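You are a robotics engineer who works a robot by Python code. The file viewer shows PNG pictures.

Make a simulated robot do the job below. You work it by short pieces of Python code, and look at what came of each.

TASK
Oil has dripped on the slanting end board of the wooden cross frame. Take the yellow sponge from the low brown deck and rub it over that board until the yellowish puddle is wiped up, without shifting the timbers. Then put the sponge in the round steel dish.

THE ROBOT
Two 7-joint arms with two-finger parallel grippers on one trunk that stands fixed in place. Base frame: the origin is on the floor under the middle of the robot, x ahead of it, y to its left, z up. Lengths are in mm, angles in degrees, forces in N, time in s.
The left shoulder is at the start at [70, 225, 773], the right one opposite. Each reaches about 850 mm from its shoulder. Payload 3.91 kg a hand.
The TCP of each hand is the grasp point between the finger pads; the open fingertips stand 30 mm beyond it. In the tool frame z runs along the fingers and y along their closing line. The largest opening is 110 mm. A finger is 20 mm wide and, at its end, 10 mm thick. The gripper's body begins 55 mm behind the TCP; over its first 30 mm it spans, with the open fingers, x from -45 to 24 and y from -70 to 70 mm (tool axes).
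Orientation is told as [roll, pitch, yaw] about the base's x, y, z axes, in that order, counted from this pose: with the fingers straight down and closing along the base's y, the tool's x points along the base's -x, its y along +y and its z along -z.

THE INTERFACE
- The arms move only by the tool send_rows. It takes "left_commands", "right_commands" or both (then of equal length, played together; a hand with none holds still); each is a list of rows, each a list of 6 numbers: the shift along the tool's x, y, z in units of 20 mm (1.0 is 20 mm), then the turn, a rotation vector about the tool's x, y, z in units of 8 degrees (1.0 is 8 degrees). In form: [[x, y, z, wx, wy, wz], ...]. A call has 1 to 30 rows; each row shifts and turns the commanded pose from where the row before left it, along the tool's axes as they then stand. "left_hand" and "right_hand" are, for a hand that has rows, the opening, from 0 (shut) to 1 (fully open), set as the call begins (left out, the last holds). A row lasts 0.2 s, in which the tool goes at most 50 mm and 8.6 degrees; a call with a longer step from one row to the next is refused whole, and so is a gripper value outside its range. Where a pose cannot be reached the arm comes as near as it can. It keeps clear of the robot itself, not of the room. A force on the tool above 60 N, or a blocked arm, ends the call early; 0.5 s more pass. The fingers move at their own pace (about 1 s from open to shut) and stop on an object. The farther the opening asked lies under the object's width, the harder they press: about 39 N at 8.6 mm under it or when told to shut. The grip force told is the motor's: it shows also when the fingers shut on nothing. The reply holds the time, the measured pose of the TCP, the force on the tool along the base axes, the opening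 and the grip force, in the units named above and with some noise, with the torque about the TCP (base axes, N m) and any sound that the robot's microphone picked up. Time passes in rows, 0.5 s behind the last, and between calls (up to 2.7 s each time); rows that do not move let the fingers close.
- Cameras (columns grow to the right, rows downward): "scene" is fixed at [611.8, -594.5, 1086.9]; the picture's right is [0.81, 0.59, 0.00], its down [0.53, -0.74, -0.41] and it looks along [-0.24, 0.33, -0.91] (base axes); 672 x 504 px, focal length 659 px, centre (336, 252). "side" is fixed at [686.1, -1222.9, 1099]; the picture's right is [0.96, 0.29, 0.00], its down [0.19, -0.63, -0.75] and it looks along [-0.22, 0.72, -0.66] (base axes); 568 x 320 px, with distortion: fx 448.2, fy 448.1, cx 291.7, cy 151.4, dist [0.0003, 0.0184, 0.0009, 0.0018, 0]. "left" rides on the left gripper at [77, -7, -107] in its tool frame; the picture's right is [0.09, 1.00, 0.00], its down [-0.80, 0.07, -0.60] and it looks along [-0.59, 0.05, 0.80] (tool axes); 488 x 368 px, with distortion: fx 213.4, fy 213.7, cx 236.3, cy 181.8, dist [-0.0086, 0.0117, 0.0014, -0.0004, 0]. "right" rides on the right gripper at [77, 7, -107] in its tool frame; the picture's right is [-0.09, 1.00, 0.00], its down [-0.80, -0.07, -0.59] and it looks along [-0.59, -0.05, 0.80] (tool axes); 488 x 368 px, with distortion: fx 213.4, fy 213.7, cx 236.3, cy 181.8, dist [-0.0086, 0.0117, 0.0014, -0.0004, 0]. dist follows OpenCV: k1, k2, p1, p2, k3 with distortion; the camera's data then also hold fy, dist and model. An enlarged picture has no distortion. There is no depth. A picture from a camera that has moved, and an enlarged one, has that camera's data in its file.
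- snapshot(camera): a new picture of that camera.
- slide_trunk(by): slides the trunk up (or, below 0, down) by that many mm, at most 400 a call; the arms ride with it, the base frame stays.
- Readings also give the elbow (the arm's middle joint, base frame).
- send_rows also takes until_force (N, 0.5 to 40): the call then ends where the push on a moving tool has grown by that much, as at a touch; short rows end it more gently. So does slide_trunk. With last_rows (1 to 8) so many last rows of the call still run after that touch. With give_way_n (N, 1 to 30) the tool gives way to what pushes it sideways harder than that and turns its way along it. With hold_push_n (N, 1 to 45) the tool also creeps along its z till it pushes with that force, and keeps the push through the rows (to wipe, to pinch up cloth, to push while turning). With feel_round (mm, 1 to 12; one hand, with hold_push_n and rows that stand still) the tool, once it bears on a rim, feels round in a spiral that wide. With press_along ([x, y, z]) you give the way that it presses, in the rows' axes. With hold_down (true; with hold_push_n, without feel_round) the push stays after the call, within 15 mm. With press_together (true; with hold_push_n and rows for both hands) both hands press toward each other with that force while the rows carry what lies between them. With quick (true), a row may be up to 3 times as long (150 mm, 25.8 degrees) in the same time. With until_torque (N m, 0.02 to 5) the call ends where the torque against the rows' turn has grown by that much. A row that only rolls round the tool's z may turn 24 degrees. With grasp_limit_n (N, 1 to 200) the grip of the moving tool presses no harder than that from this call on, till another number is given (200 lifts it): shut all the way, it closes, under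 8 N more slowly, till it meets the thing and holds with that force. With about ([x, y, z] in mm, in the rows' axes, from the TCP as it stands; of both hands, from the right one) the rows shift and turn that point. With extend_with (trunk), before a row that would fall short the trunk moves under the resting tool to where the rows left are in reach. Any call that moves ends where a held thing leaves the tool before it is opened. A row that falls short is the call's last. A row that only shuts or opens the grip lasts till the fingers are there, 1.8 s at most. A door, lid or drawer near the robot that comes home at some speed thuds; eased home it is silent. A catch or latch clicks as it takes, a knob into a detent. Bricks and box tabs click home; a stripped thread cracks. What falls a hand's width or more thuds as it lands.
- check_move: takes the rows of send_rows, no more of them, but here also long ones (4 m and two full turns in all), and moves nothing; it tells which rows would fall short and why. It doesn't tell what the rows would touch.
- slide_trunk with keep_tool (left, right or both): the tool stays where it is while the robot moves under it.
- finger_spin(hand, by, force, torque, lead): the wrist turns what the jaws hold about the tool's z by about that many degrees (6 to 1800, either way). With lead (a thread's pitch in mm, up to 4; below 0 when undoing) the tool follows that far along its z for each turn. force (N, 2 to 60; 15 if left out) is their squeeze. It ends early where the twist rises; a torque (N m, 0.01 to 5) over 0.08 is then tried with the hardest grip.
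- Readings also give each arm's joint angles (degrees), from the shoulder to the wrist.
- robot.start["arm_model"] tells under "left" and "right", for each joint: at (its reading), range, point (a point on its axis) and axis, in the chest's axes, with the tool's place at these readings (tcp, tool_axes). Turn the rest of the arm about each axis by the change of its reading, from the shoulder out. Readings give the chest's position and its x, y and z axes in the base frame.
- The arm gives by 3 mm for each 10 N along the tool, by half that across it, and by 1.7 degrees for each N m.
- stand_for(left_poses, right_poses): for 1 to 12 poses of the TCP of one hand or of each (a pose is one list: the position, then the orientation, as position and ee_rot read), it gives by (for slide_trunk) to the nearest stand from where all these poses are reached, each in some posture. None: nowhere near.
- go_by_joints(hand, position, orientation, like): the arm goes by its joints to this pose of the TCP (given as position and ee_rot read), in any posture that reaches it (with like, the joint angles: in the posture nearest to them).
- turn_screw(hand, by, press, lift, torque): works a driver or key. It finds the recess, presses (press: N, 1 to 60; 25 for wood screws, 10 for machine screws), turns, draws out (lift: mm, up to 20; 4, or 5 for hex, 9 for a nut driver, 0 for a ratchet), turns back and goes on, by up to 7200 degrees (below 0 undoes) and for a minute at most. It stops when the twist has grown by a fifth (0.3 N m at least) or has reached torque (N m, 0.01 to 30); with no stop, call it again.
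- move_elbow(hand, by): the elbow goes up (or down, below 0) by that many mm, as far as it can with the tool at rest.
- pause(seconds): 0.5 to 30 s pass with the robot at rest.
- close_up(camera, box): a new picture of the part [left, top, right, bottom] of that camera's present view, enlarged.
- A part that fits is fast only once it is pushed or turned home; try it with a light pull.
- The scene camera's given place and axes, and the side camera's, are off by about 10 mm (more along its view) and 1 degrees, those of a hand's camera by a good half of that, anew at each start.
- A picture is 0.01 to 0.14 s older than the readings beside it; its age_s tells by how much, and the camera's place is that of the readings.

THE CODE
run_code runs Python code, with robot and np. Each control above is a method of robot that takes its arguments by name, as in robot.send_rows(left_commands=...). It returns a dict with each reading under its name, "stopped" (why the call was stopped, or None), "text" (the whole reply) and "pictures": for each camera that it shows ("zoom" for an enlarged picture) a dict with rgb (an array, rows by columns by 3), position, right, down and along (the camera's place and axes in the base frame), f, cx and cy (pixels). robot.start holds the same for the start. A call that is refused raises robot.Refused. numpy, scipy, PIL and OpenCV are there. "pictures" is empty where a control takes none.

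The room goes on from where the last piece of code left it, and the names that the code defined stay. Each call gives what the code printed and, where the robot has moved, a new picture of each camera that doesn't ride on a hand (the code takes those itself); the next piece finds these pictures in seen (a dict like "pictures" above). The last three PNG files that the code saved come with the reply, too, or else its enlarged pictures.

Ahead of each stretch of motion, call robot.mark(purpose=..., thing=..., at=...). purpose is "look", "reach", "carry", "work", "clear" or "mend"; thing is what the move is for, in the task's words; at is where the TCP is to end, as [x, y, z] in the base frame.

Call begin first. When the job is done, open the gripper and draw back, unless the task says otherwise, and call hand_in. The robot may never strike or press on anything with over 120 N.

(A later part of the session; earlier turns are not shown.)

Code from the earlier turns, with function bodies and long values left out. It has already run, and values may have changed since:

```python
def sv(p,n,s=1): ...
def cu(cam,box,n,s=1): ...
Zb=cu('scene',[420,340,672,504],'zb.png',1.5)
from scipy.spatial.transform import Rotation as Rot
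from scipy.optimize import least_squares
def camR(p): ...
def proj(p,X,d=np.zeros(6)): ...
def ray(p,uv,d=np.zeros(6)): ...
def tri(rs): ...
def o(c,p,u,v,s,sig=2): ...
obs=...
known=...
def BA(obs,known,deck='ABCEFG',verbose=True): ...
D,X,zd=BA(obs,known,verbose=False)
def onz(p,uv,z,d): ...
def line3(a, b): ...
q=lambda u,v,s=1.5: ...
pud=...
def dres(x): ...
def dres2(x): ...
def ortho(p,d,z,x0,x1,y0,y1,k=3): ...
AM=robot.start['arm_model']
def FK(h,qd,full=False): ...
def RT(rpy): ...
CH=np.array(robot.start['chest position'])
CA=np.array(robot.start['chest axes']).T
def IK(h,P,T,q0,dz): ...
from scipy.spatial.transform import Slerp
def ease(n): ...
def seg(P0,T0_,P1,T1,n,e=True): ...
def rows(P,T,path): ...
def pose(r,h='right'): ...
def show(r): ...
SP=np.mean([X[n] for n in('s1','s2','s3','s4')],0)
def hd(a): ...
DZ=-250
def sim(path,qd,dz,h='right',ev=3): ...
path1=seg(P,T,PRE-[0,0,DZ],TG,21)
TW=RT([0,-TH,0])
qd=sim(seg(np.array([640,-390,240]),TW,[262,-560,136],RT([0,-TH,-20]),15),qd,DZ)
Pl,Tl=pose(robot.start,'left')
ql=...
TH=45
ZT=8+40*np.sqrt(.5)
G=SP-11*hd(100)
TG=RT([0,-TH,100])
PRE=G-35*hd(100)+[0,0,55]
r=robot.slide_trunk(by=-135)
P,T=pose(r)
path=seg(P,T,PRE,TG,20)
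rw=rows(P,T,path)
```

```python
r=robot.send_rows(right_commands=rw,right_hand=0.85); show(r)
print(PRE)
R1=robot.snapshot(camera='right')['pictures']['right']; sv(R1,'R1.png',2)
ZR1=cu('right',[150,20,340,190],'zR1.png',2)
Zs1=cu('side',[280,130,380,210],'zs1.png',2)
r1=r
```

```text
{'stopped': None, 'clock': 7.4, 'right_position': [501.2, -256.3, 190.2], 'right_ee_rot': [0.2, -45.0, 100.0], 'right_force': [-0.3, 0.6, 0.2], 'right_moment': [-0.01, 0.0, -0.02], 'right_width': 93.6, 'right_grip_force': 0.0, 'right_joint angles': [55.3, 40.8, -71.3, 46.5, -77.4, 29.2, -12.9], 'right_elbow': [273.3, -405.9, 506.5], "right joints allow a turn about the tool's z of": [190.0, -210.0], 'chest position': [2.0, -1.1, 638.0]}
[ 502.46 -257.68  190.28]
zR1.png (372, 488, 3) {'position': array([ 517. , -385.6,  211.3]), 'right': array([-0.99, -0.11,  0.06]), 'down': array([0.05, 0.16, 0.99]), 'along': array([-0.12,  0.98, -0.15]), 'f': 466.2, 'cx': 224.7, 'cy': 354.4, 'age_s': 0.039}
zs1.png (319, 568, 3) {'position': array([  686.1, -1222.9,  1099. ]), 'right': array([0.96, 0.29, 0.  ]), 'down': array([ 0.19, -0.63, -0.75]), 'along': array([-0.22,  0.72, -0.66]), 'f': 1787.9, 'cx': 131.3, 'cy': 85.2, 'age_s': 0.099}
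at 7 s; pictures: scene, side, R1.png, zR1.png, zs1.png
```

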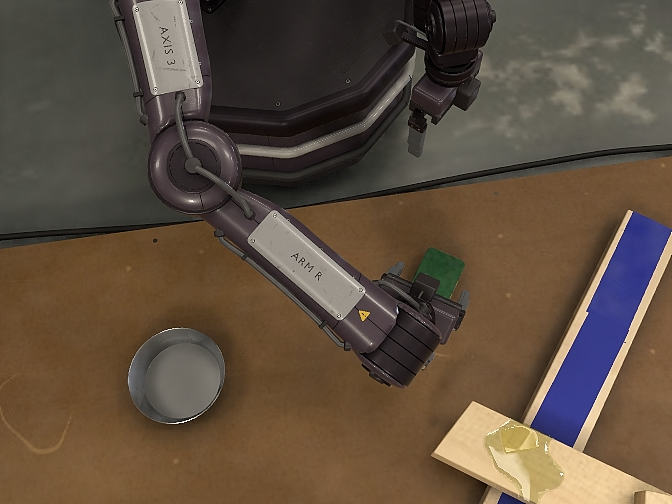

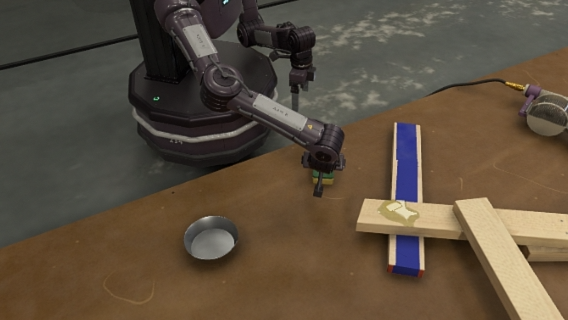

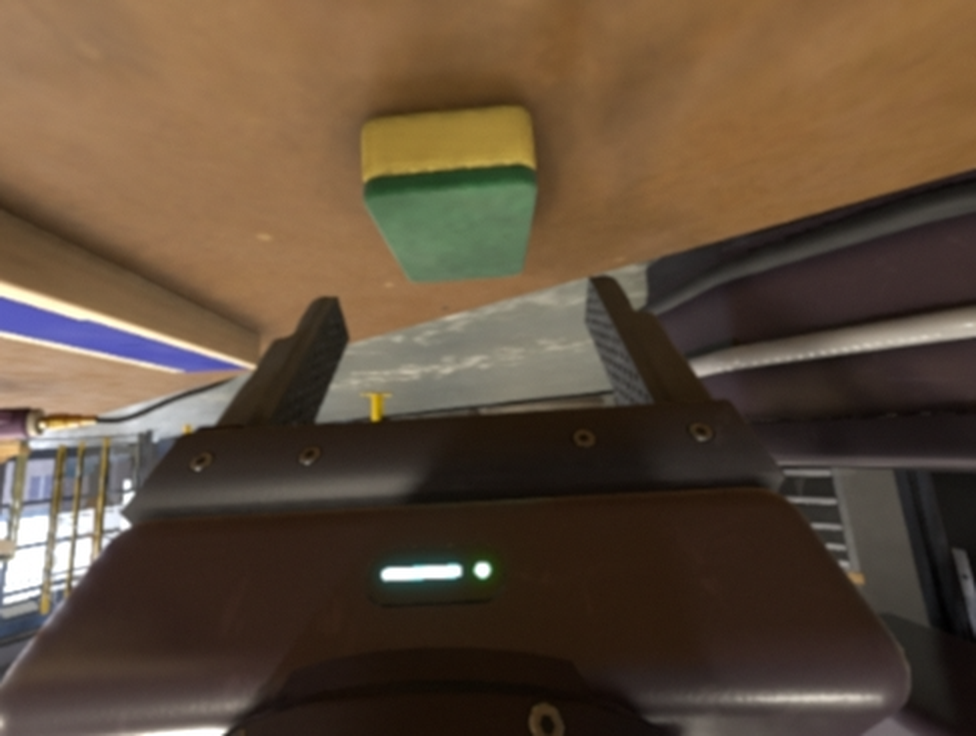

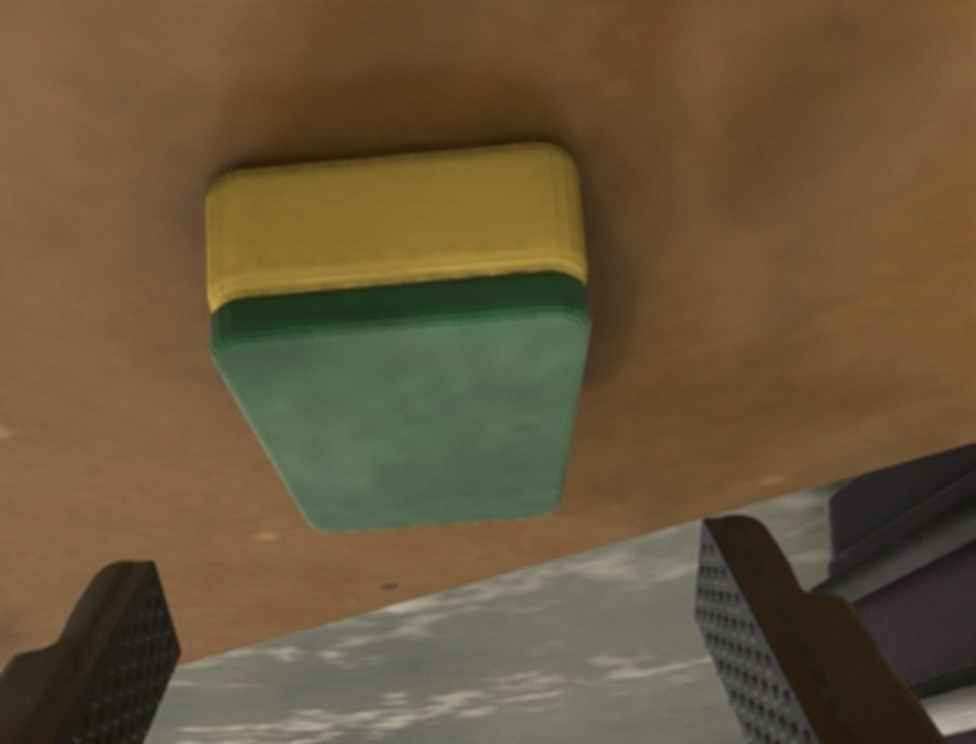

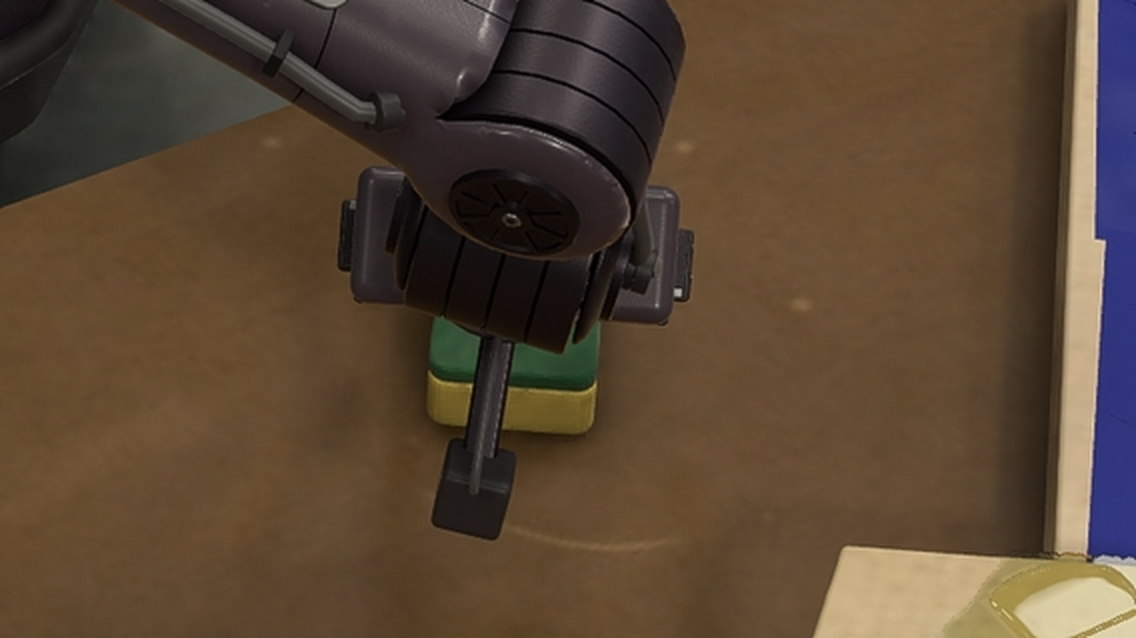

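```python
for n in ('s1','s2','s3','s4','A','B','C'): print(n,proj(ZR1,X[n],D['R'])*2)
obs['A'].append(o('R',ZR1,771,480,2,3)); obs['B'].append(o('R',ZR1,266,536,2,2)); obs['C'].append(o('R',R1,264,237,2,2))
obs['s1'].append(o('R',ZR1,561,515,2,4)); obs['s2'].append(o('R',ZR1,312,533,2,4)); obs['s3'].append(o('R',ZR1,208,343,2,5)); obs['s4'].append(o('R',ZR1,592,311,2,5))
Pp,Tp=pose(r1)
for nm,loc,uv in (('a',(10,-46.8,30),(154,562)),('b',(-10,-46.8,30),(180,657)),('c',(10,46.8,30),(703,520)),('d',(-10,46.8,30),(695,612))):
    known['r1'+nm]=(Pp+Tp@np.array(loc),[o('R',ZR1,uv[0],uv[1],2,4)])
D,X,zd=BA(obs,known)
SP=np.mean([X[n] for n in('s1','s2','s3','s4')],0); print(SP)
```

```text
s1 [568.52 507.44]
s2 [321.92 528.65]
s3 [213.4  327.45]
s4 [609.19 291.98]
A [782.87 473.84]
B [270.91 531.15]
C [ -3.85 424.63]
deck 100.45868965138207 cost 25.477862690473525
{'S': array([ -6.31,  -1.73, -10.6 ,   0.3 ,   1.2 ,   0.26]), 'D': array([-9.18,  1.77,  6.27, -0.05, -0.65, -0.27]), 'L': array([ 3.1 , -2.32,  3.44, -0.21,  0.01, -0.14]), 'R': array([  1.65,   2.  , -10.21,   0.11,  -0.41,   0.06])}
A [ 367.48 -118.26  100.43] [ 368.69 -122.97  100.59] [('L', [-0.1, 0.3]), ('R', [0.3, 0.1]), ('D', [0.4, -0.2]), ('R', [1.1, -0.5])]
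B [536.07 -73.2  100.59] [541.11 -69.4  102.09] [('L', [0.3, -0.1]), ('D', [0.0, -0.1]), ('S', [-0.1, 0.3]), ('R', [-0.1, -0.2])]
C [ 600.01 -155.79  100.55] [ 604.35 -152.22  102.92] [('L', [0.0, -0.4]), ('D', [0.2, 0.3]), ('S', [-0.1, -0.9]), ('R', [-0.4, -0.1])]
E [ 341.94 -662.45  100.25] [ 344.65 -653.91   92.33] [('S', [0.1, -0.2]), ('D', [-0.0, -0.3]), ('R', [-0.7, 0.7])]
F [ 824.96 -103.85  100.47] [832.73 -88.53  94.96] [('S', [-0.1, -0.1]), ('D', [0.2, 0.1])]
G [612.52  82.52 100.46] [618.54 106.7   87.15] [('S', [-0.3, -0.1]), ('D', [0.7, -0.0])]
b1 [ 640.65 -351.89  175.11] [ 646.68 -332.15  157.68] [('S', [-0.2, -0.1]), ('D', [0.5, 0.0])]
b2 [ 634.61 -442.97  175.58] [ 638.63 -438.33  181.54] [('S', [0.8, 0.1]), ('D', [0.1, -0.2]), ('L', [-0.3, -0.6])]
b2l [ 634.73 -442.56  139.83] [ 639.07 -437.58  145.98] [('D', [-0.1, 0.3]), ('L', [0.1, 0.3]), ('S', [-0.2, -0.2])]
c1 [ 872.03 -329.06  213.52] [ 880.03 -315.37  207.41] [('S', [0.3, 0.1]), ('D', [-0.7, 0.1])]
c1l [ 871.87 -329.2   179.01] [ 880.02 -314.74  171.52] [('S', [0.1, 0.0]), ('D', [-0.2, 0.0])]
t1 [688.59  73.78 135.69] [696.15  92.54 128.44] [('S', [0.1, 0.1]), ('D', [-0.6, 0.0])]
t2 [ 779.1  -133.31  137.89] [ 786.91 -116.88  130.46] [('S', [0.1, 0.0]), ('D', [-0.2, 0.0])]
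s1 [ 454.95 -170.69  131.03] [ 460.17 -167.28  132.91] [('S', [-0.2, -0.2]), ('D', [0.2, -0.1]), ('L', [-0.0, 0.2]), ('R', [0.1, -0.2])]
s2 [ 518.31 -159.97  131.11] [ 523.03 -156.52  133.15] [('S', [0.5, 0.3]), ('D', [0.2, 0.1]), ('L', [-0.1, -0.3]), ('R', [0.7, 0.2])]
s3 [ 533.64 -251.97  131.22] [ 537.99 -231.73  117.78] [('S', [-0.1, -0.1]), ('D', [-0.1, -0.1]), ('R', [-0.2, -0.1])]
s4 [ 471.67 -262.73  131.2 ] [ 475.49 -261.48  132.13] [('S', [0.1, -0.2]), ('D', [0.6, -0.1]), ('L', [-0.1, 0.7]), ('R', [0.3, 0.2]), ('R', [0.8, -0.6])]
p1 [ 712.89 -386.5   177.17] [ 720.41 -368.41  161.9 ] [('S', [0.1, 0.1]), ('D', [-0.3, -0.0])]
p2 [ 744.14 -355.54  179.34] [ 751.52 -338.28  166.3 ] [('S', [-0.2, -0.1]), ('D', [0.3, -0.0])]
rf+ [('S', [-3.1, 0.6]), ('D', [-0.6, 0.6]), ('R', [-2.0, 0.9])]
rf- [('D', [-1.4, 0.1]), ('R', [-2.1, 0.1])]
lf+ [('S', [-0.2, 1.3]), ('D', [0.0, -0.0])]
lf- [('D', [-0.1, -0.2])]
rn+ [('S', [-0.3, -0.8])]
rn- [('R', [-0.8, 0.3])]
ln+ [('S', [1.6, -0.8]), ('L', [0.2, 0.3])]
ln- [('L', [0.1, -0.4])]
r1a [('R', [1.5, -0.4])]
r1b [('R', [2.1, -0.2])]
r1c [('R', [-0.3, -0.4])]
r1d [('R', [-0.4, 1.9])]
[ 494.64 -211.34  131.14]
at 7 s; pictures: none, as the robot has not moved
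```

```python
G=SP-11*hd(100); G[2]=136.2; TG=RT([0,-TH,99.8])
P,T=pose(r)
robot.mark(purpose='reach',thing='yellow sponge',at=list(map(float,G)))
r=robot.send_rows(right_commands=rows(P,T,seg(P,T,G,TG,6))); show(r)
if r['stopped'] is None and np.linalg.norm(r['right_force'])<4:
    r=robot.send_rows(right_commands=[[0]*6],right_hand=0.0,grasp_limit_n=30); print(r['text'])
rg=r
R2=robot.snapshot(camera='right')['pictures']['right']
ZR2=cu('right',[130,50,330,200],'zR2.png',2)
L2=robot.snapshot(camera='left')['pictures']['left']; sv(L2,'L2.png',2)
Zs2=cu('scene',[370,230,500,330],'zs2.png',1.5)
```

```text
{'stopped': None, 'clock': 9.1, 'right_position': [497.0, -224.1, 136.6], 'right_ee_rot': [0.0, -44.9, 100.0], 'right_force': [-0.1, 0.4, 0.0], 'right_moment': [0.05, -0.03, 0.02], 'right_width': 93.6, 'right_grip_force': 0.0, 'right_joint angles': [53.5, 34.2, -77.8, 40.2, -69.3, 32.6, -11.9], 'right_elbow': [279.6, -374.9, 485.5], "right joints allow a turn about the tool's z of": [200.0, -220.0], 'chest position': [1.6, 0.0, 636.8]}
clock: 12.3
left_position: [371.6, -46.5, 278.6]
left_ee_rot: [0.1, 0.1, 0.0]
left_force: [0.5, -0.6, 0.8]
left_mean force: [-0.01, -0.07, -0.05]
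left_moment: [0.0, 0.01, -0.04]
left_width: 109.8
left_grip_force: 0.1
left_joint angles: [7.3, -5.6, -42.5, 104.5, 1.9, -113.6, 41.0]
left_elbow: [123.2, 182.9, 344.5]
right_position: [496.4, -222.6, 136.8]
right_ee_rot: [-0.5, -45.0, 99.9]
right_force: [0.2, -0.1, 5.4]
right_mean force: [0.02, 0.13, 1.89]
right_moment: [0.08, 0.0, 0.01]
right_width: 22.3
right_grip_force: 19.0
right_joint angles: [52.9, 35.0, -76.7, 41.6, -68.9, 32.0, -11.4]
right_elbow: [276.6, -379.4, 486.8]
right joints allow a turn about the tool's z of: [200.0, -220.0]
trunk travel left (down, up): [-133.0, 807.0]
chest position: [1.3, 0.1, 636.9]
chest axes: [[1.0, 0.0, -0.003], [0.0, 1.0, 0.0014], [0.003, -0.0014, 1.0]]
zR2.png (372, 488, 3) {'position': array([ 511.7, -353.8,  158.6]), 'right': array([-0.99, -0.11,  0.06]), 'down': array([0.04, 0.15, 0.99]), 'along': array([-0.11,  0.98, -0.15]), 'f': 519.5, 'cx': 259.0, 'cy': 325.0, 'age_s': 0.019}
zs2.png (504, 672, 3) {'position': array([ 611.8, -594.5, 1086.9]), 'right': array([0.81, 0.59, 0.  ]), 'down': array([ 0.53, -0.74, -0.41]), 'along': array([-0.24,  0.33, -0.91]), 'f': 3322.5, 'cx': -163.0, 'cy': 110.9, 'age_s': 0.066}
at 12 s; pictures: scene, side, zR2.png, L2.png, zs2.png
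```

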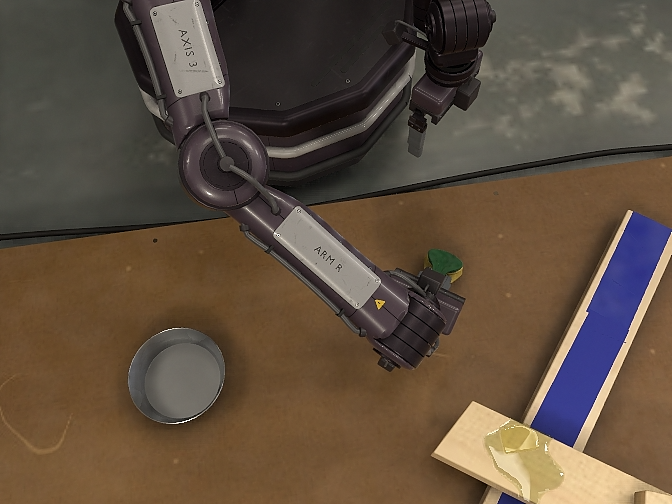

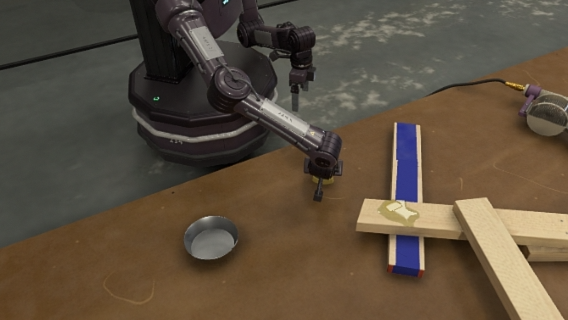

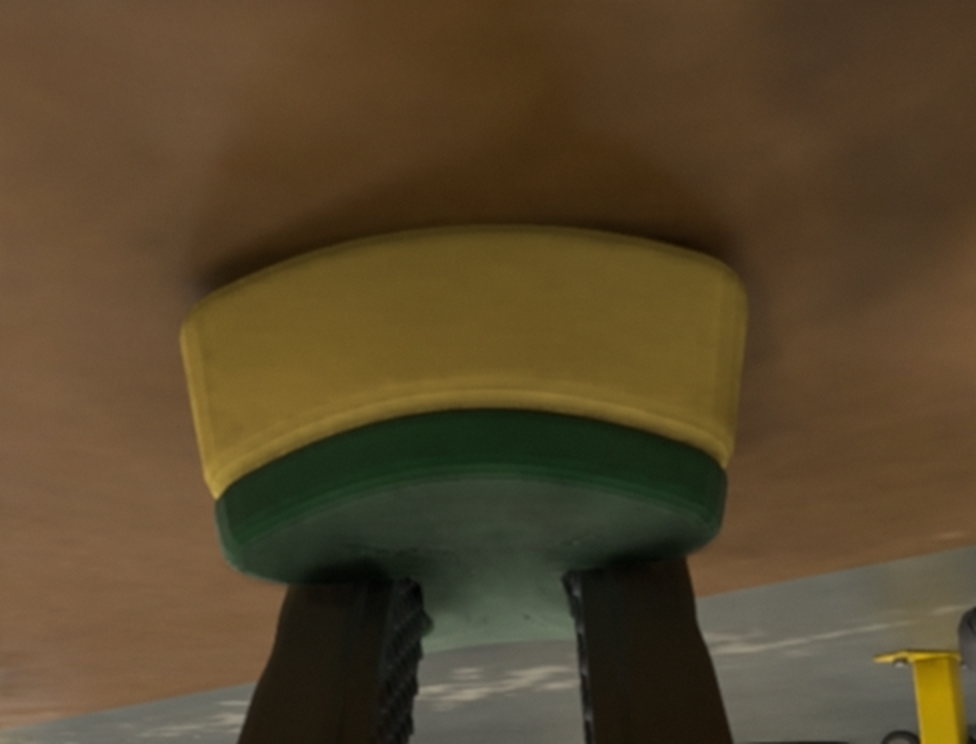

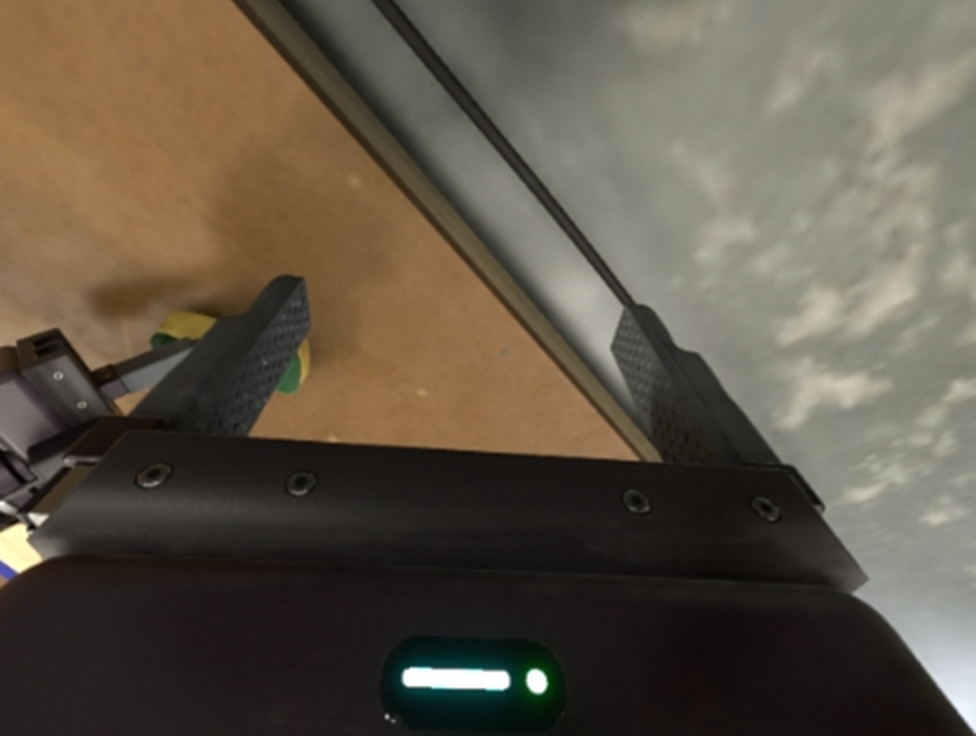

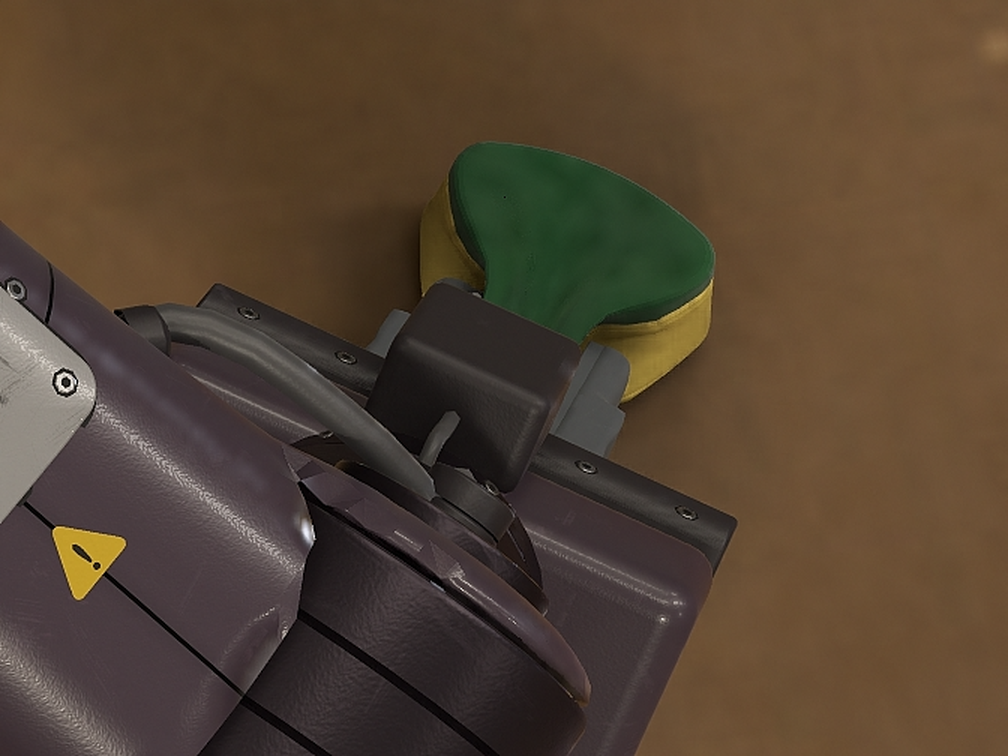

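```python
r=robot.send_rows(right_commands=[[0]*6],right_hand=40/110); show(r)
rg=r
ZR2=cu('right',[130,50,330,200],'zR2.png',2)
Zs2=cu('scene',[370,230,500,330],'zs2.png',1.5)
ZL2=cu('left',[50,125,180,220],'zL2.png',2)
```

```text
{'stopped': None, 'clock': 13.5, 'right_position': [496.7, -222.5, 136.8], 'right_ee_rot': [-0.5, -45.1, 100.1], 'right_force': [0.0, 0.6, 1.6], 'right_mean force': [-0.34, 0.26, 2.99], 'right_moment': [0.0, -0.02, -0.02], 'right_width': 41.7, 'right_grip_force': 6.5, 'right_joint angles': [52.9, 35.0, -76.7, 41.5, -68.9, 32.1, -11.5], 'right_elbow': [276.6, -379.4, 486.8], "right joints allow a turn about the tool's z of": [200.0, -220.0], 'chest position': [1.5, 0.0, 636.8]}
zR2.png (372, 488, 3) {'position': array([ 511.5, -352.9,  158.4]), 'right': array([-0.99, -0.1 ,  0.05]), 'down': array([0.04, 0.15, 0.99]), 'along': array([-0.11,  0.98, -0.15]), 'f': 519.5, 'cx': 259.0, 'cy': 325.0, 'age_s': 0.043}
zs2.png (504, 672, 3) {'position': array([ 611.8, -594.5, 1086.9]), 'right': array([0.81, 0.59, 0.  ]), 'down': array([ 0.53, -0.74, -0.41]), 'along': array([-0.24,  0.33, -0.91]), 'f': 3322.5, 'cx': -163.0, 'cy': 110.9, 'age_s': 0.09}
zL2.png (372, 488, 3) {'position': array([294.9, -53.2, 385.9]), 'right': array([-0.09,  1.  ,  0.  ]), 'down': array([0.8 , 0.07, 0.59]), 'along': array([ 0.59,  0.05, -0.81]), 'f': 802.9, 'cx': 699.8, 'cy': 221.5, 'age_s': 0.03}
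at 14 s; pictures: scene, side, zR2.png, zs2.png, zL2.png
```

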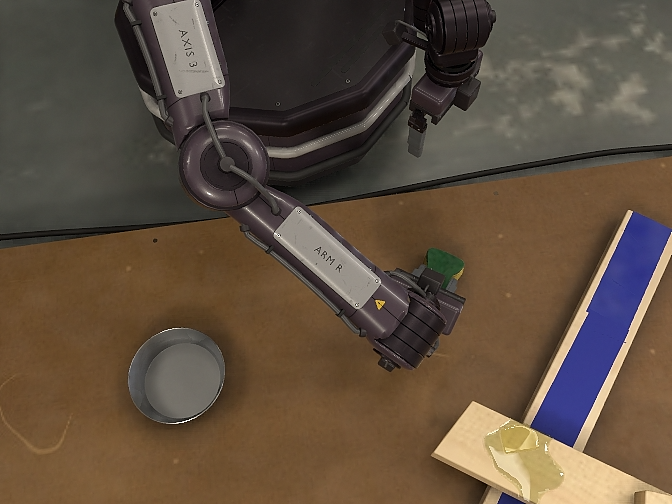

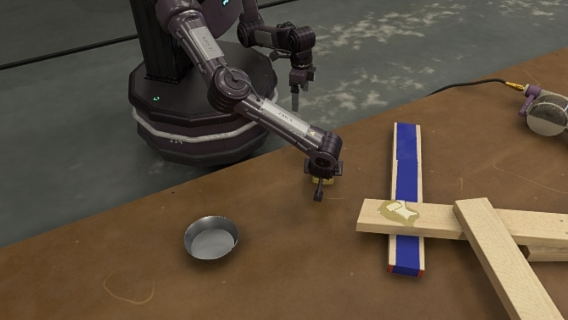

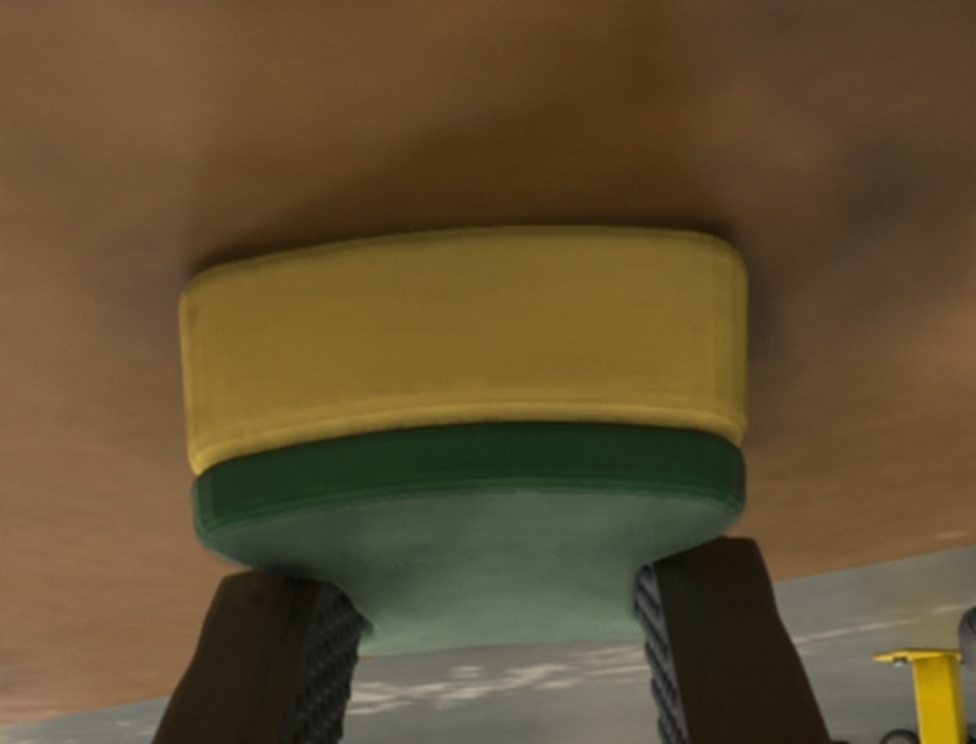

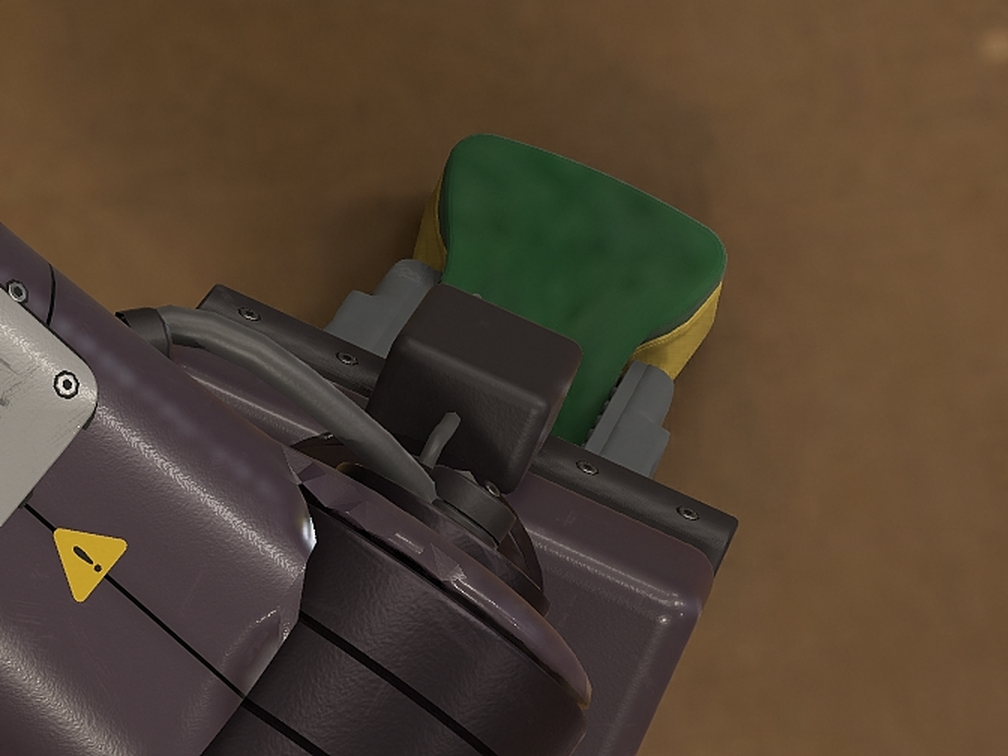

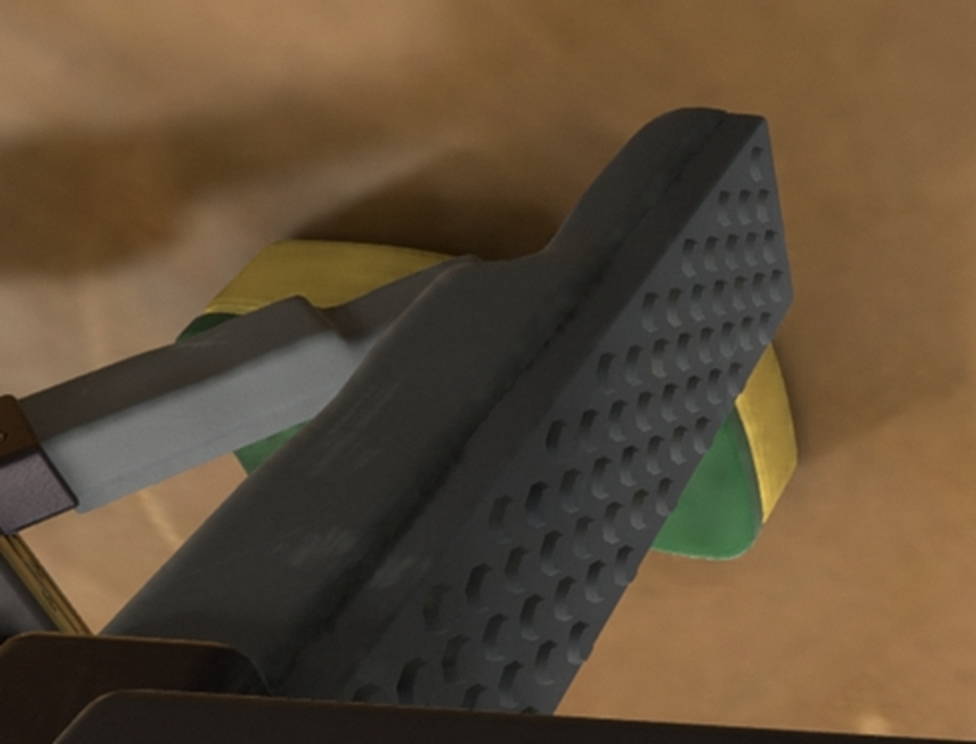

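```python
B0=X['b1'].copy(); B0[2]=0; U=hd(10.4); V=hd(100.4); ZB=175.3
PUD=np.array([onz(Zb,q(*u),ZB+1,D['S']) for u in pud]); print(np.c_[(PUD-B0)@U,(PUD-B0)@V].round(0).tolist())
def W(u,v,z,h):  # TCP pose for sponge centre at board coords
    p=B0+u*U+v*V-11*hd(h); p[2]=z; return p,RT([0,-TH,h])
for u,v,h in ((120,-24,10),(120,-24,3),(120,-66,10),(120,-66,3),(120,-66,-5)):
    p,t=W(u,v,209,h); a=IK('right',p,t,np.array([52,41,-43,54,-32,-21,63.]),-135); print(u,v,h,p,a[0].round(0),round(a[1],1))
def bez(ctrl,T0_,T1,n,r0=0,r1=1):
    from math import comb
    c=np.array(ctrl,float); m=len(c)-1; sl=Slerp([0,1],Rot.from_matrix([T0_,T1])); out=[]
    for i,s in enumerate(ease(n)):
        k=np.clip(((i+1)/n-r0)/(r1-r0),0,1); k=k*k*(3-2*k)
        out.append((sum(comb(m,j)*s**j*(1-s)**(m-j)*c[j] for j in range(m+1)),sl(k).as_matrix()))
    return out
P,T=pose(r)
P1,T1=W(22,-24,226,6)
path=bez([P,P+[0,0,110],P1+[-70,40,45],P1+[0,0,35],P1],T,T1,22,r0=0.1,r1=0.97)
for p,t in path[::2]: print(p.round(0),(p+t@[90,7,-110]).round(0))
rw=rows(P,T,path); print(np.linalg.norm(np.array(rw)[:,3:],axis=1).max())
c=robot.check_move(right_commands=rw)['text']; print(c)
if 'every row' in c:
    robot.mark(purpose='carry',thing='yellow sponge to the slanting end board',at=list(map(float,P1)))
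    r=robot.send_rows(right_commands=rw,right_hand=34/110); show(r)
    R3=robot.snapshot(camera='right')['pictures']['right']
    ZR3=cu('right',[110,30,350,210],'zR3.png',2)
    Zs3=cu('side',[320,160,460,260],'zs3.png',2)
    Zb3=cu('scene',[400,340,652,504],'zb3.png',1.5)
```

```text
[[54.0, 1.0], [48.0, -15.0], [32.0, -36.0], [33.0, -46.0], [53.0, -67.0], [76.0, -80.0], [98.0, -88.0], [114.0, -89.0], [125.0, -85.0], [128.0, -71.0], [140.0, -57.0], [143.0, -39.0], [134.0, -29.0], [118.0, -23.0], [113.0, -10.0], [115.0, 1.0], [81.0, 3.0]]
120 -24 10 [ 752.18 -355.74  209.  ] [ 55.  28. -51.  28. -30.  -5.  50.] 0.0
120 -24 3 [ 752.03 -354.41  209.  ] [ 52.  29. -49.  34. -26. -13.  56.] 0.0
120 -66 10 [ 759.76 -397.05  209.  ] [  65.   21. -106.    9.  -13.   23.   94.] 0.1
120 -66 3 [ 759.61 -395.72  209.  ] [ 60.  23. -53.  14. -27.  -2.  52.] 0.0
120 -66 -5 [ 759.64 -394.18  209.  ] [ 55.  26. -48.  25. -23. -14.  56.] 0.0
[ 497. -223.  139.] [ 514. -363.  153.]
[ 498. -224.  158.] [ 514. -365.  172.]
[ 505. -232.  186.] [ 509. -374.  200.]
[ 522. -251.  215.] [ 502. -391.  229.]
[ 548. -279.  238.] [ 499. -412.  252.]
[ 580. -311.  251.] [ 500. -428.  265.]
[ 611. -339.  255.] [ 504. -432.  268.]
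[ 635. -358.  250.] [ 509. -423.  264.]
[ 649. -368.  242.] [ 512. -406.  256.]
[ 655. -372.  233.] [ 514. -389.  247.]
[ 656. -373.  227.] [ 514. -381.  241.]
0.9167982631818614
every row is in reach
{'stopped': None, 'clock': 18.8, 'right_position': [655.1, -372.5, 228.3], 'right_ee_rot': [-0.4, -44.8, 6.1], 'right_force': [-0.5, 0.1, 0.0], 'right_moment': [0.01, -0.01, -0.01], 'right_width': 35.8, 'right_grip_force': 7.7, 'right_joint angles': [30.5, 48.6, -38.1, 72.2, -28.9, -20.9, 63.3], 'right_elbow': [188.6, -440.9, 466.0], "right joints allow a turn about the tool's z of": [220.0, -290.0], 'chest position': [1.5, -0.2, 636.9]}
zR3.png (372, 488, 3) {'position': array([ 526.7, -378. ,  248.7]), 'right': array([-0.04,  1.  ,  0.06]), 'down': array([ 0.15, -0.05,  0.99]), 'along': array([ 0.99,  0.05, -0.15]), 'f': 432.9, 'cx': 256.5, 'cy': 312.0, 'age_s': 0.038}
zs3.png (319, 568, 3) {'position': array([  686.1, -1222.9,  1099. ]), 'right': array([0.96, 0.29, 0.  ]), 'down': array([ 0.19, -0.63, -0.75]), 'along': array([-0.22,  0.72, -0.66]), 'f': 1431.2, 'cx': -29.2, 'cy': -27.5, 'age_s': 0.065}
zb3.png (504, 672, 3) {'position': array([ 611.8, -594.5, 1086.9]), 'right': array([0.81, 0.59, 0.  ]), 'down': array([ 0.53, -0.74, -0.41]), 'along': array([-0.24,  0.33, -0.91]), 'f': 1757.9, 'cx': -170.7, 'cy': -168.0, 'age_s': 0.051}
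at 19 s; pictures: scene, side, zR3.png, zs3.png, zb3.png
```

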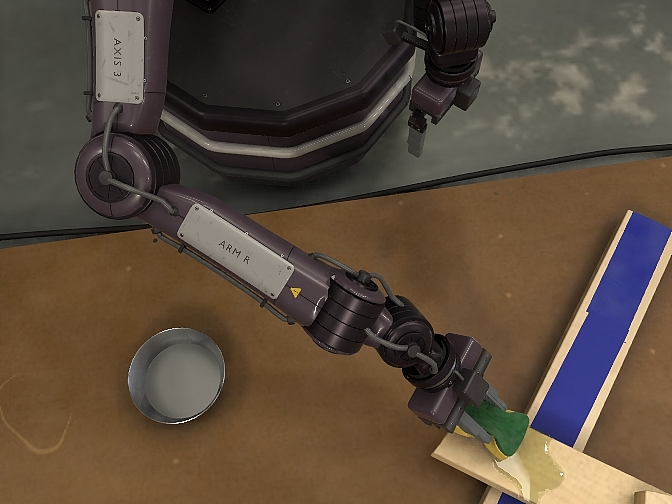

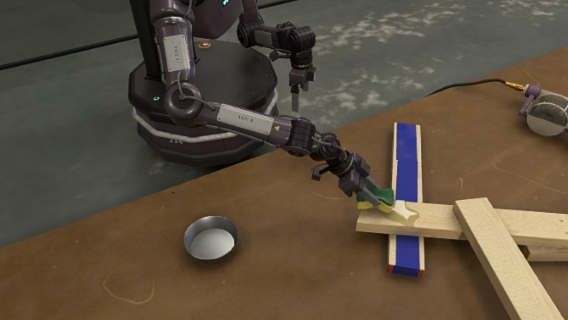

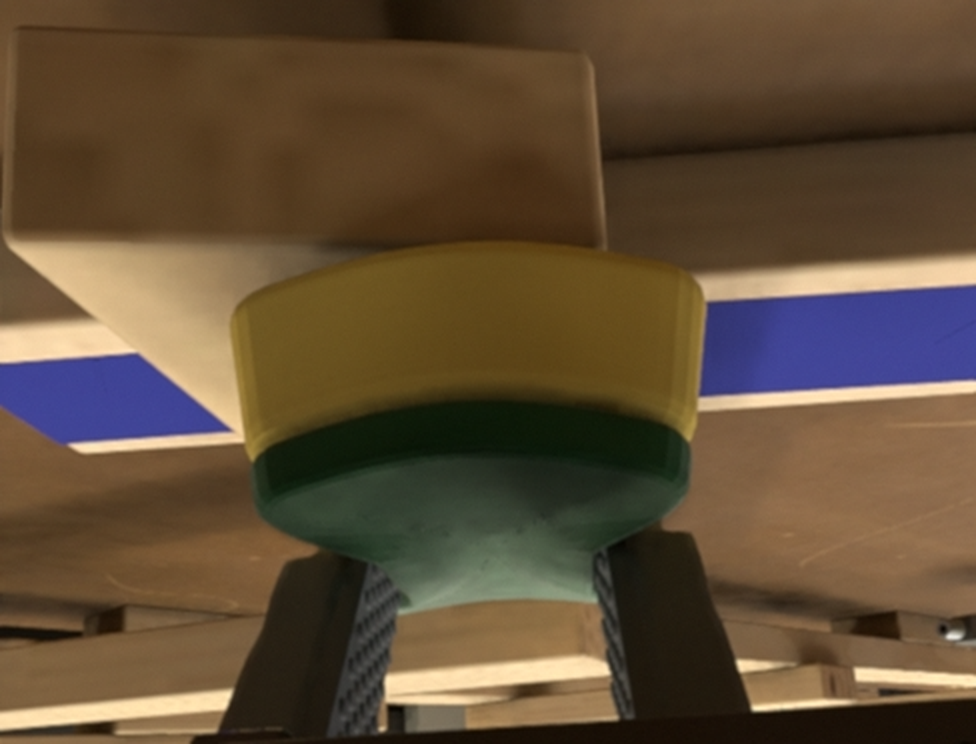

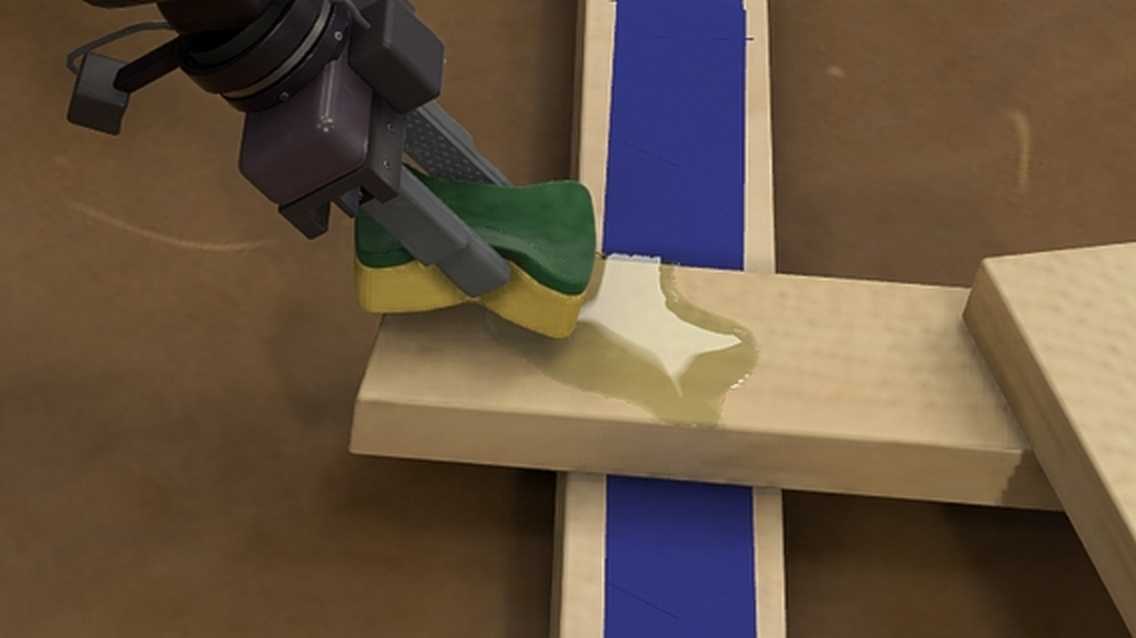

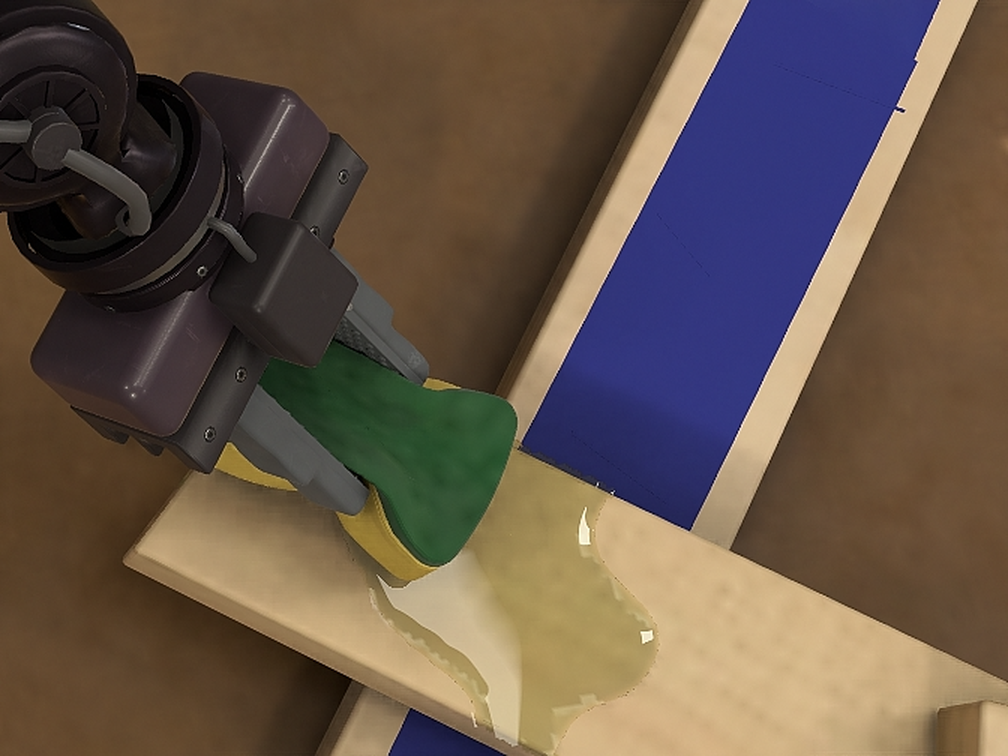

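```python
P,T=pose(r)
P2,T2=W(22,-24,206,6)
robot.mark(purpose='work',thing='press the sponge on the slanting end board',at=[float(P2[0]),float(P2[1]),211.])
r=robot.send_rows(right_commands=rows(P,T,seg(P,T,P2,T2,8,e=False)),until_force=3); show(r)
ZR4=cu('right',[110,30,350,210],'zR4.png',2)
Zs4=cu('side',[330,170,440,250],'zs4.png',2)
```

```text
{'stopped': "stopped in row 7 (right hand): the force on the tool changed by as much as was asked; the commanded pose now lies on the row's line, as far along as the tool got", 'clock': 20.6, 'right_position': [657.0, -371.7, 215.2], 'right_ee_rot': [-0.3, -44.9, 6.2], 'right_force': [-1.2, -0.4, 1.8], 'right_moment': [0.01, -0.03, -0.03], 'right_width': 36.0, 'right_grip_force': 8.4, 'right_joint angles': [30.2, 47.6, -38.6, 70.3, -27.7, -19.6, 61.9], 'right_elbow': [189.0, -436.7, 462.5], "right joints allow a turn about the tool's z of": [220.0, -290.0], 'chest position': [1.3, -0.2, 636.8]}
zR4.png (372, 488, 3) {'position': array([ 526.5, -379.8,  236.1]), 'right': array([-0.04,  1.  ,  0.06]), 'down': array([ 0.15, -0.05,  0.99]), 'along': array([ 0.99,  0.05, -0.15]), 'f': 432.9, 'cx': 256.5, 'cy': 312.0, 'age_s': 0.04}
zs4.png (319, 568, 3) {'position': array([  686.1, -1222.9,  1099. ]), 'right': array([0.96, 0.29, 0.  ]), 'down': array([ 0.19, -0.63, -0.75]), 'along': array([-0.22,  0.72, -0.66]), 'f': 1786.0, 'cx': -87.3, 'cy': -73.8, 'age_s': 0.1}
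at 21 s; pictures: scene, side, zR4.png, zs4.png
```

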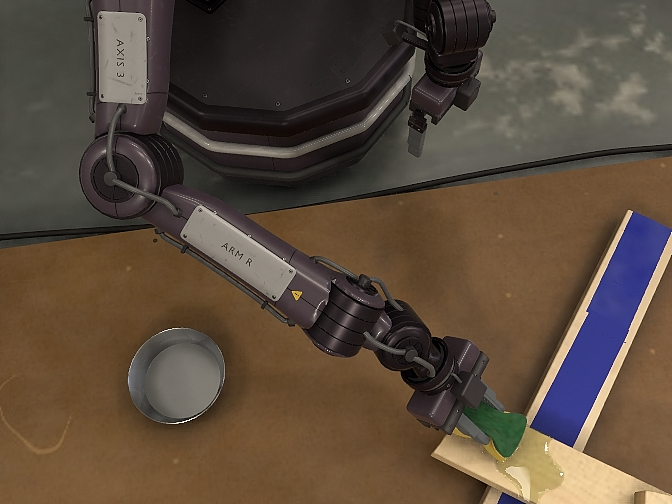

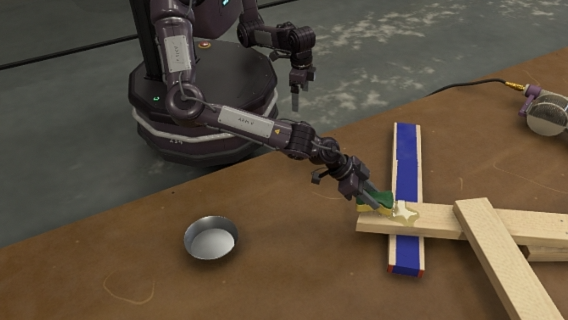

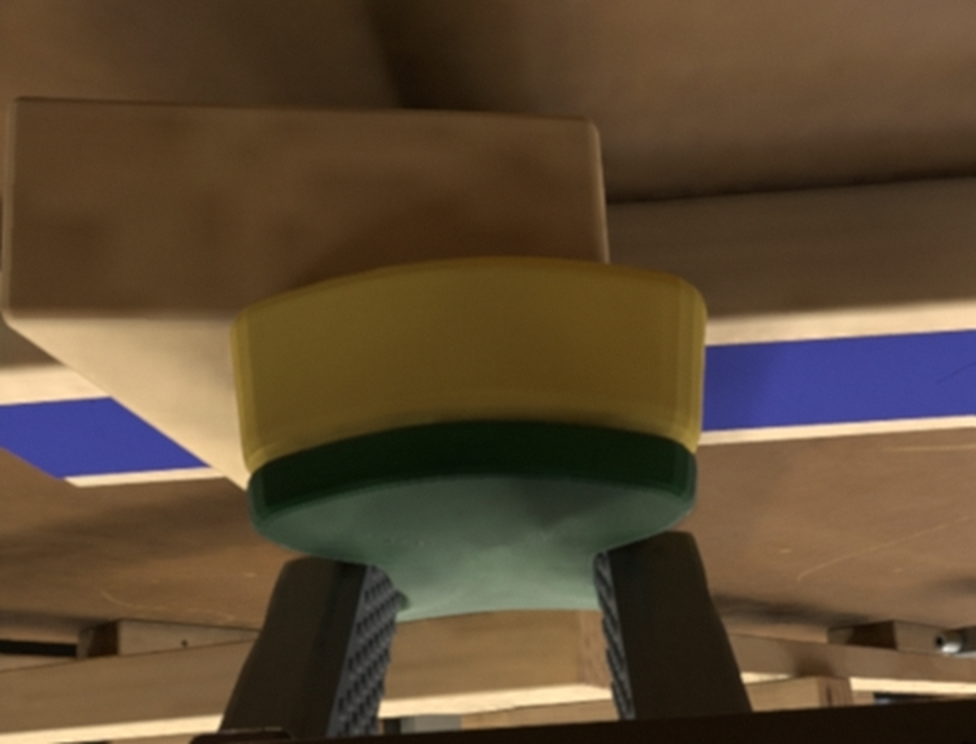

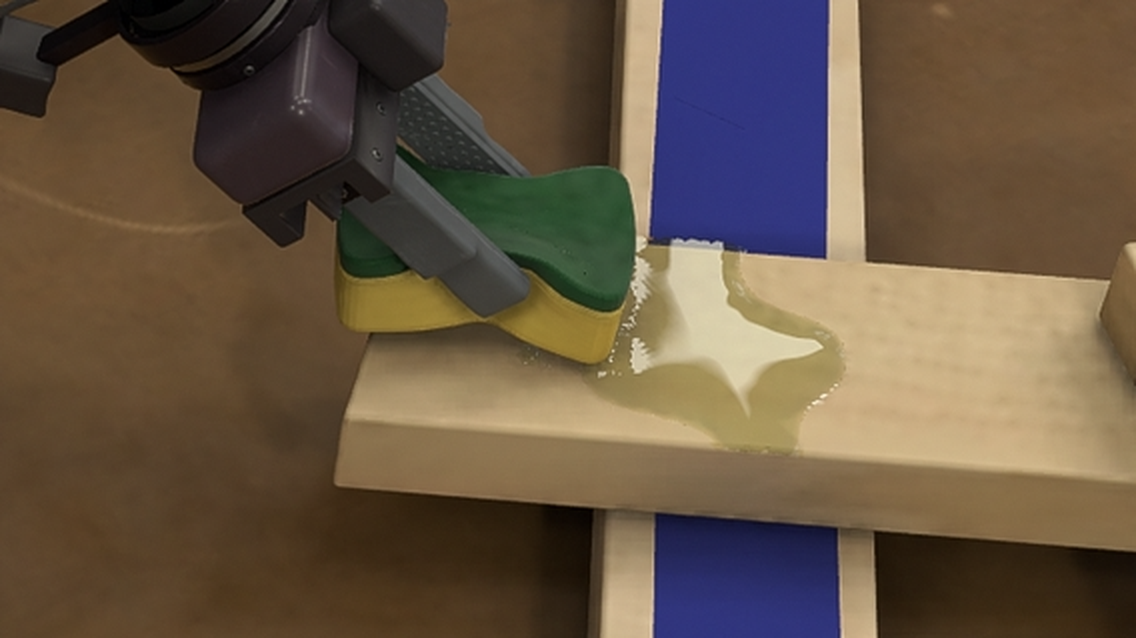

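```python
P,T=pose(r); zc=P[2]
P3,T3=W(120,-24,zc,2)
rw=rows(P,T,seg(P,T,P3,T3,16))
c=robot.check_move(right_commands=rw)['text']; print(c)
DOWN=list(map(float,T3.T@[0,0,-1])); print(DOWN)
robot.mark(purpose='work',thing='rub the sponge over the oil puddle on the slanting end board',at=list(map(float,P3)))
r=robot.send_rows(right_commands=rw,hold_push_n=4,press_along=DOWN); print(r['text']); print(P3)
ZR4=cu('right',[110,0,350,210],'zR4.png',2)
Zs4=cu('side',[350,170,460,250],'zs4.png',2)
Zb4=cu('scene',[420,340,672,504],'zb4.png',1.5)
```

```text
every row is in reach
[0.7071067811865476, 0.0, 0.7071067811865476]
clock: 24.1
left_position: [371.6, -46.5, 278.6]
left_ee_rot: [0.1, 0.1, 0.0]
left_force: [0.4, 0.0, -0.1]
left_moment: [0.02, 0.01, -0.02]
left_width: 109.8
left_grip_force: 0.2
left_joint angles: [7.3, -5.6, -42.6, 104.5, 2.0, -113.6, 41.0]
left_elbow: [118.1, 183.2, 340.3]
right_position: [751.1, -355.6, 212.5]
right_ee_rot: [0.1, -44.9, 2.0]
right_force: [-2.3, 0.1, 3.0]
right_moment: [-0.04, -0.01, -0.02]
right_width: 36.2
right_grip_force: 9.0
right_joint angles: [48.9, 29.0, -42.3, 37.9, -26.0, -17.2, 52.3]
right_elbow: [282.3, -359.5, 471.8]
right joints allow a turn about the tool's z of: [330.0, -310.0]
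trunk travel left (down, up): [-132.0, 808.0]
chest position: [1.4, 0.1, 636.9]
chest axes: [[1.0, 0.0, -0.0032], [0.0, 1.0, 0.0014], [0.0032, -0.0014, 1.0]]
[ 752.02 -354.21  215.2 ]
zR4.png (372, 488, 3) {'position': array([ 620.3, -353.7,  232.3]), 'right': array([0.02, 1.  , 0.06]), 'down': array([ 0.15, -0.07,  0.99]), 'along': array([ 0.99, -0.01, -0.15]), 'f': 377.9, 'cx': 254.9, 'cy': 322.5, 'age_s': 0.016}
zs4.png (319, 568, 3) {'position': array([  686.1, -1222.9,  1099. ]), 'right': array([0.96, 0.29, 0.  ]), 'down': array([ 0.19, -0.63, -0.75]), 'along': array([-0.22,  0.72, -0.66]), 'f': 1787.9, 'cx': -167.0, 'cy': -73.9, 'age_s': 0.077}
zb4.png (504, 672, 3) {'position': array([ 611.8, -594.5, 1086.9]), 'right': array([0.81, 0.59, 0.  ]), 'down': array([ 0.53, -0.74, -0.41]), 'along': array([-0.24,  0.33, -0.91]), 'f': 1757.9, 'cx': -224.0, 'cy': -168.0, 'age_s': 0.063}
at 24 s; pictures: scene, side, zR4.png, zs4.png, zb4.png
```

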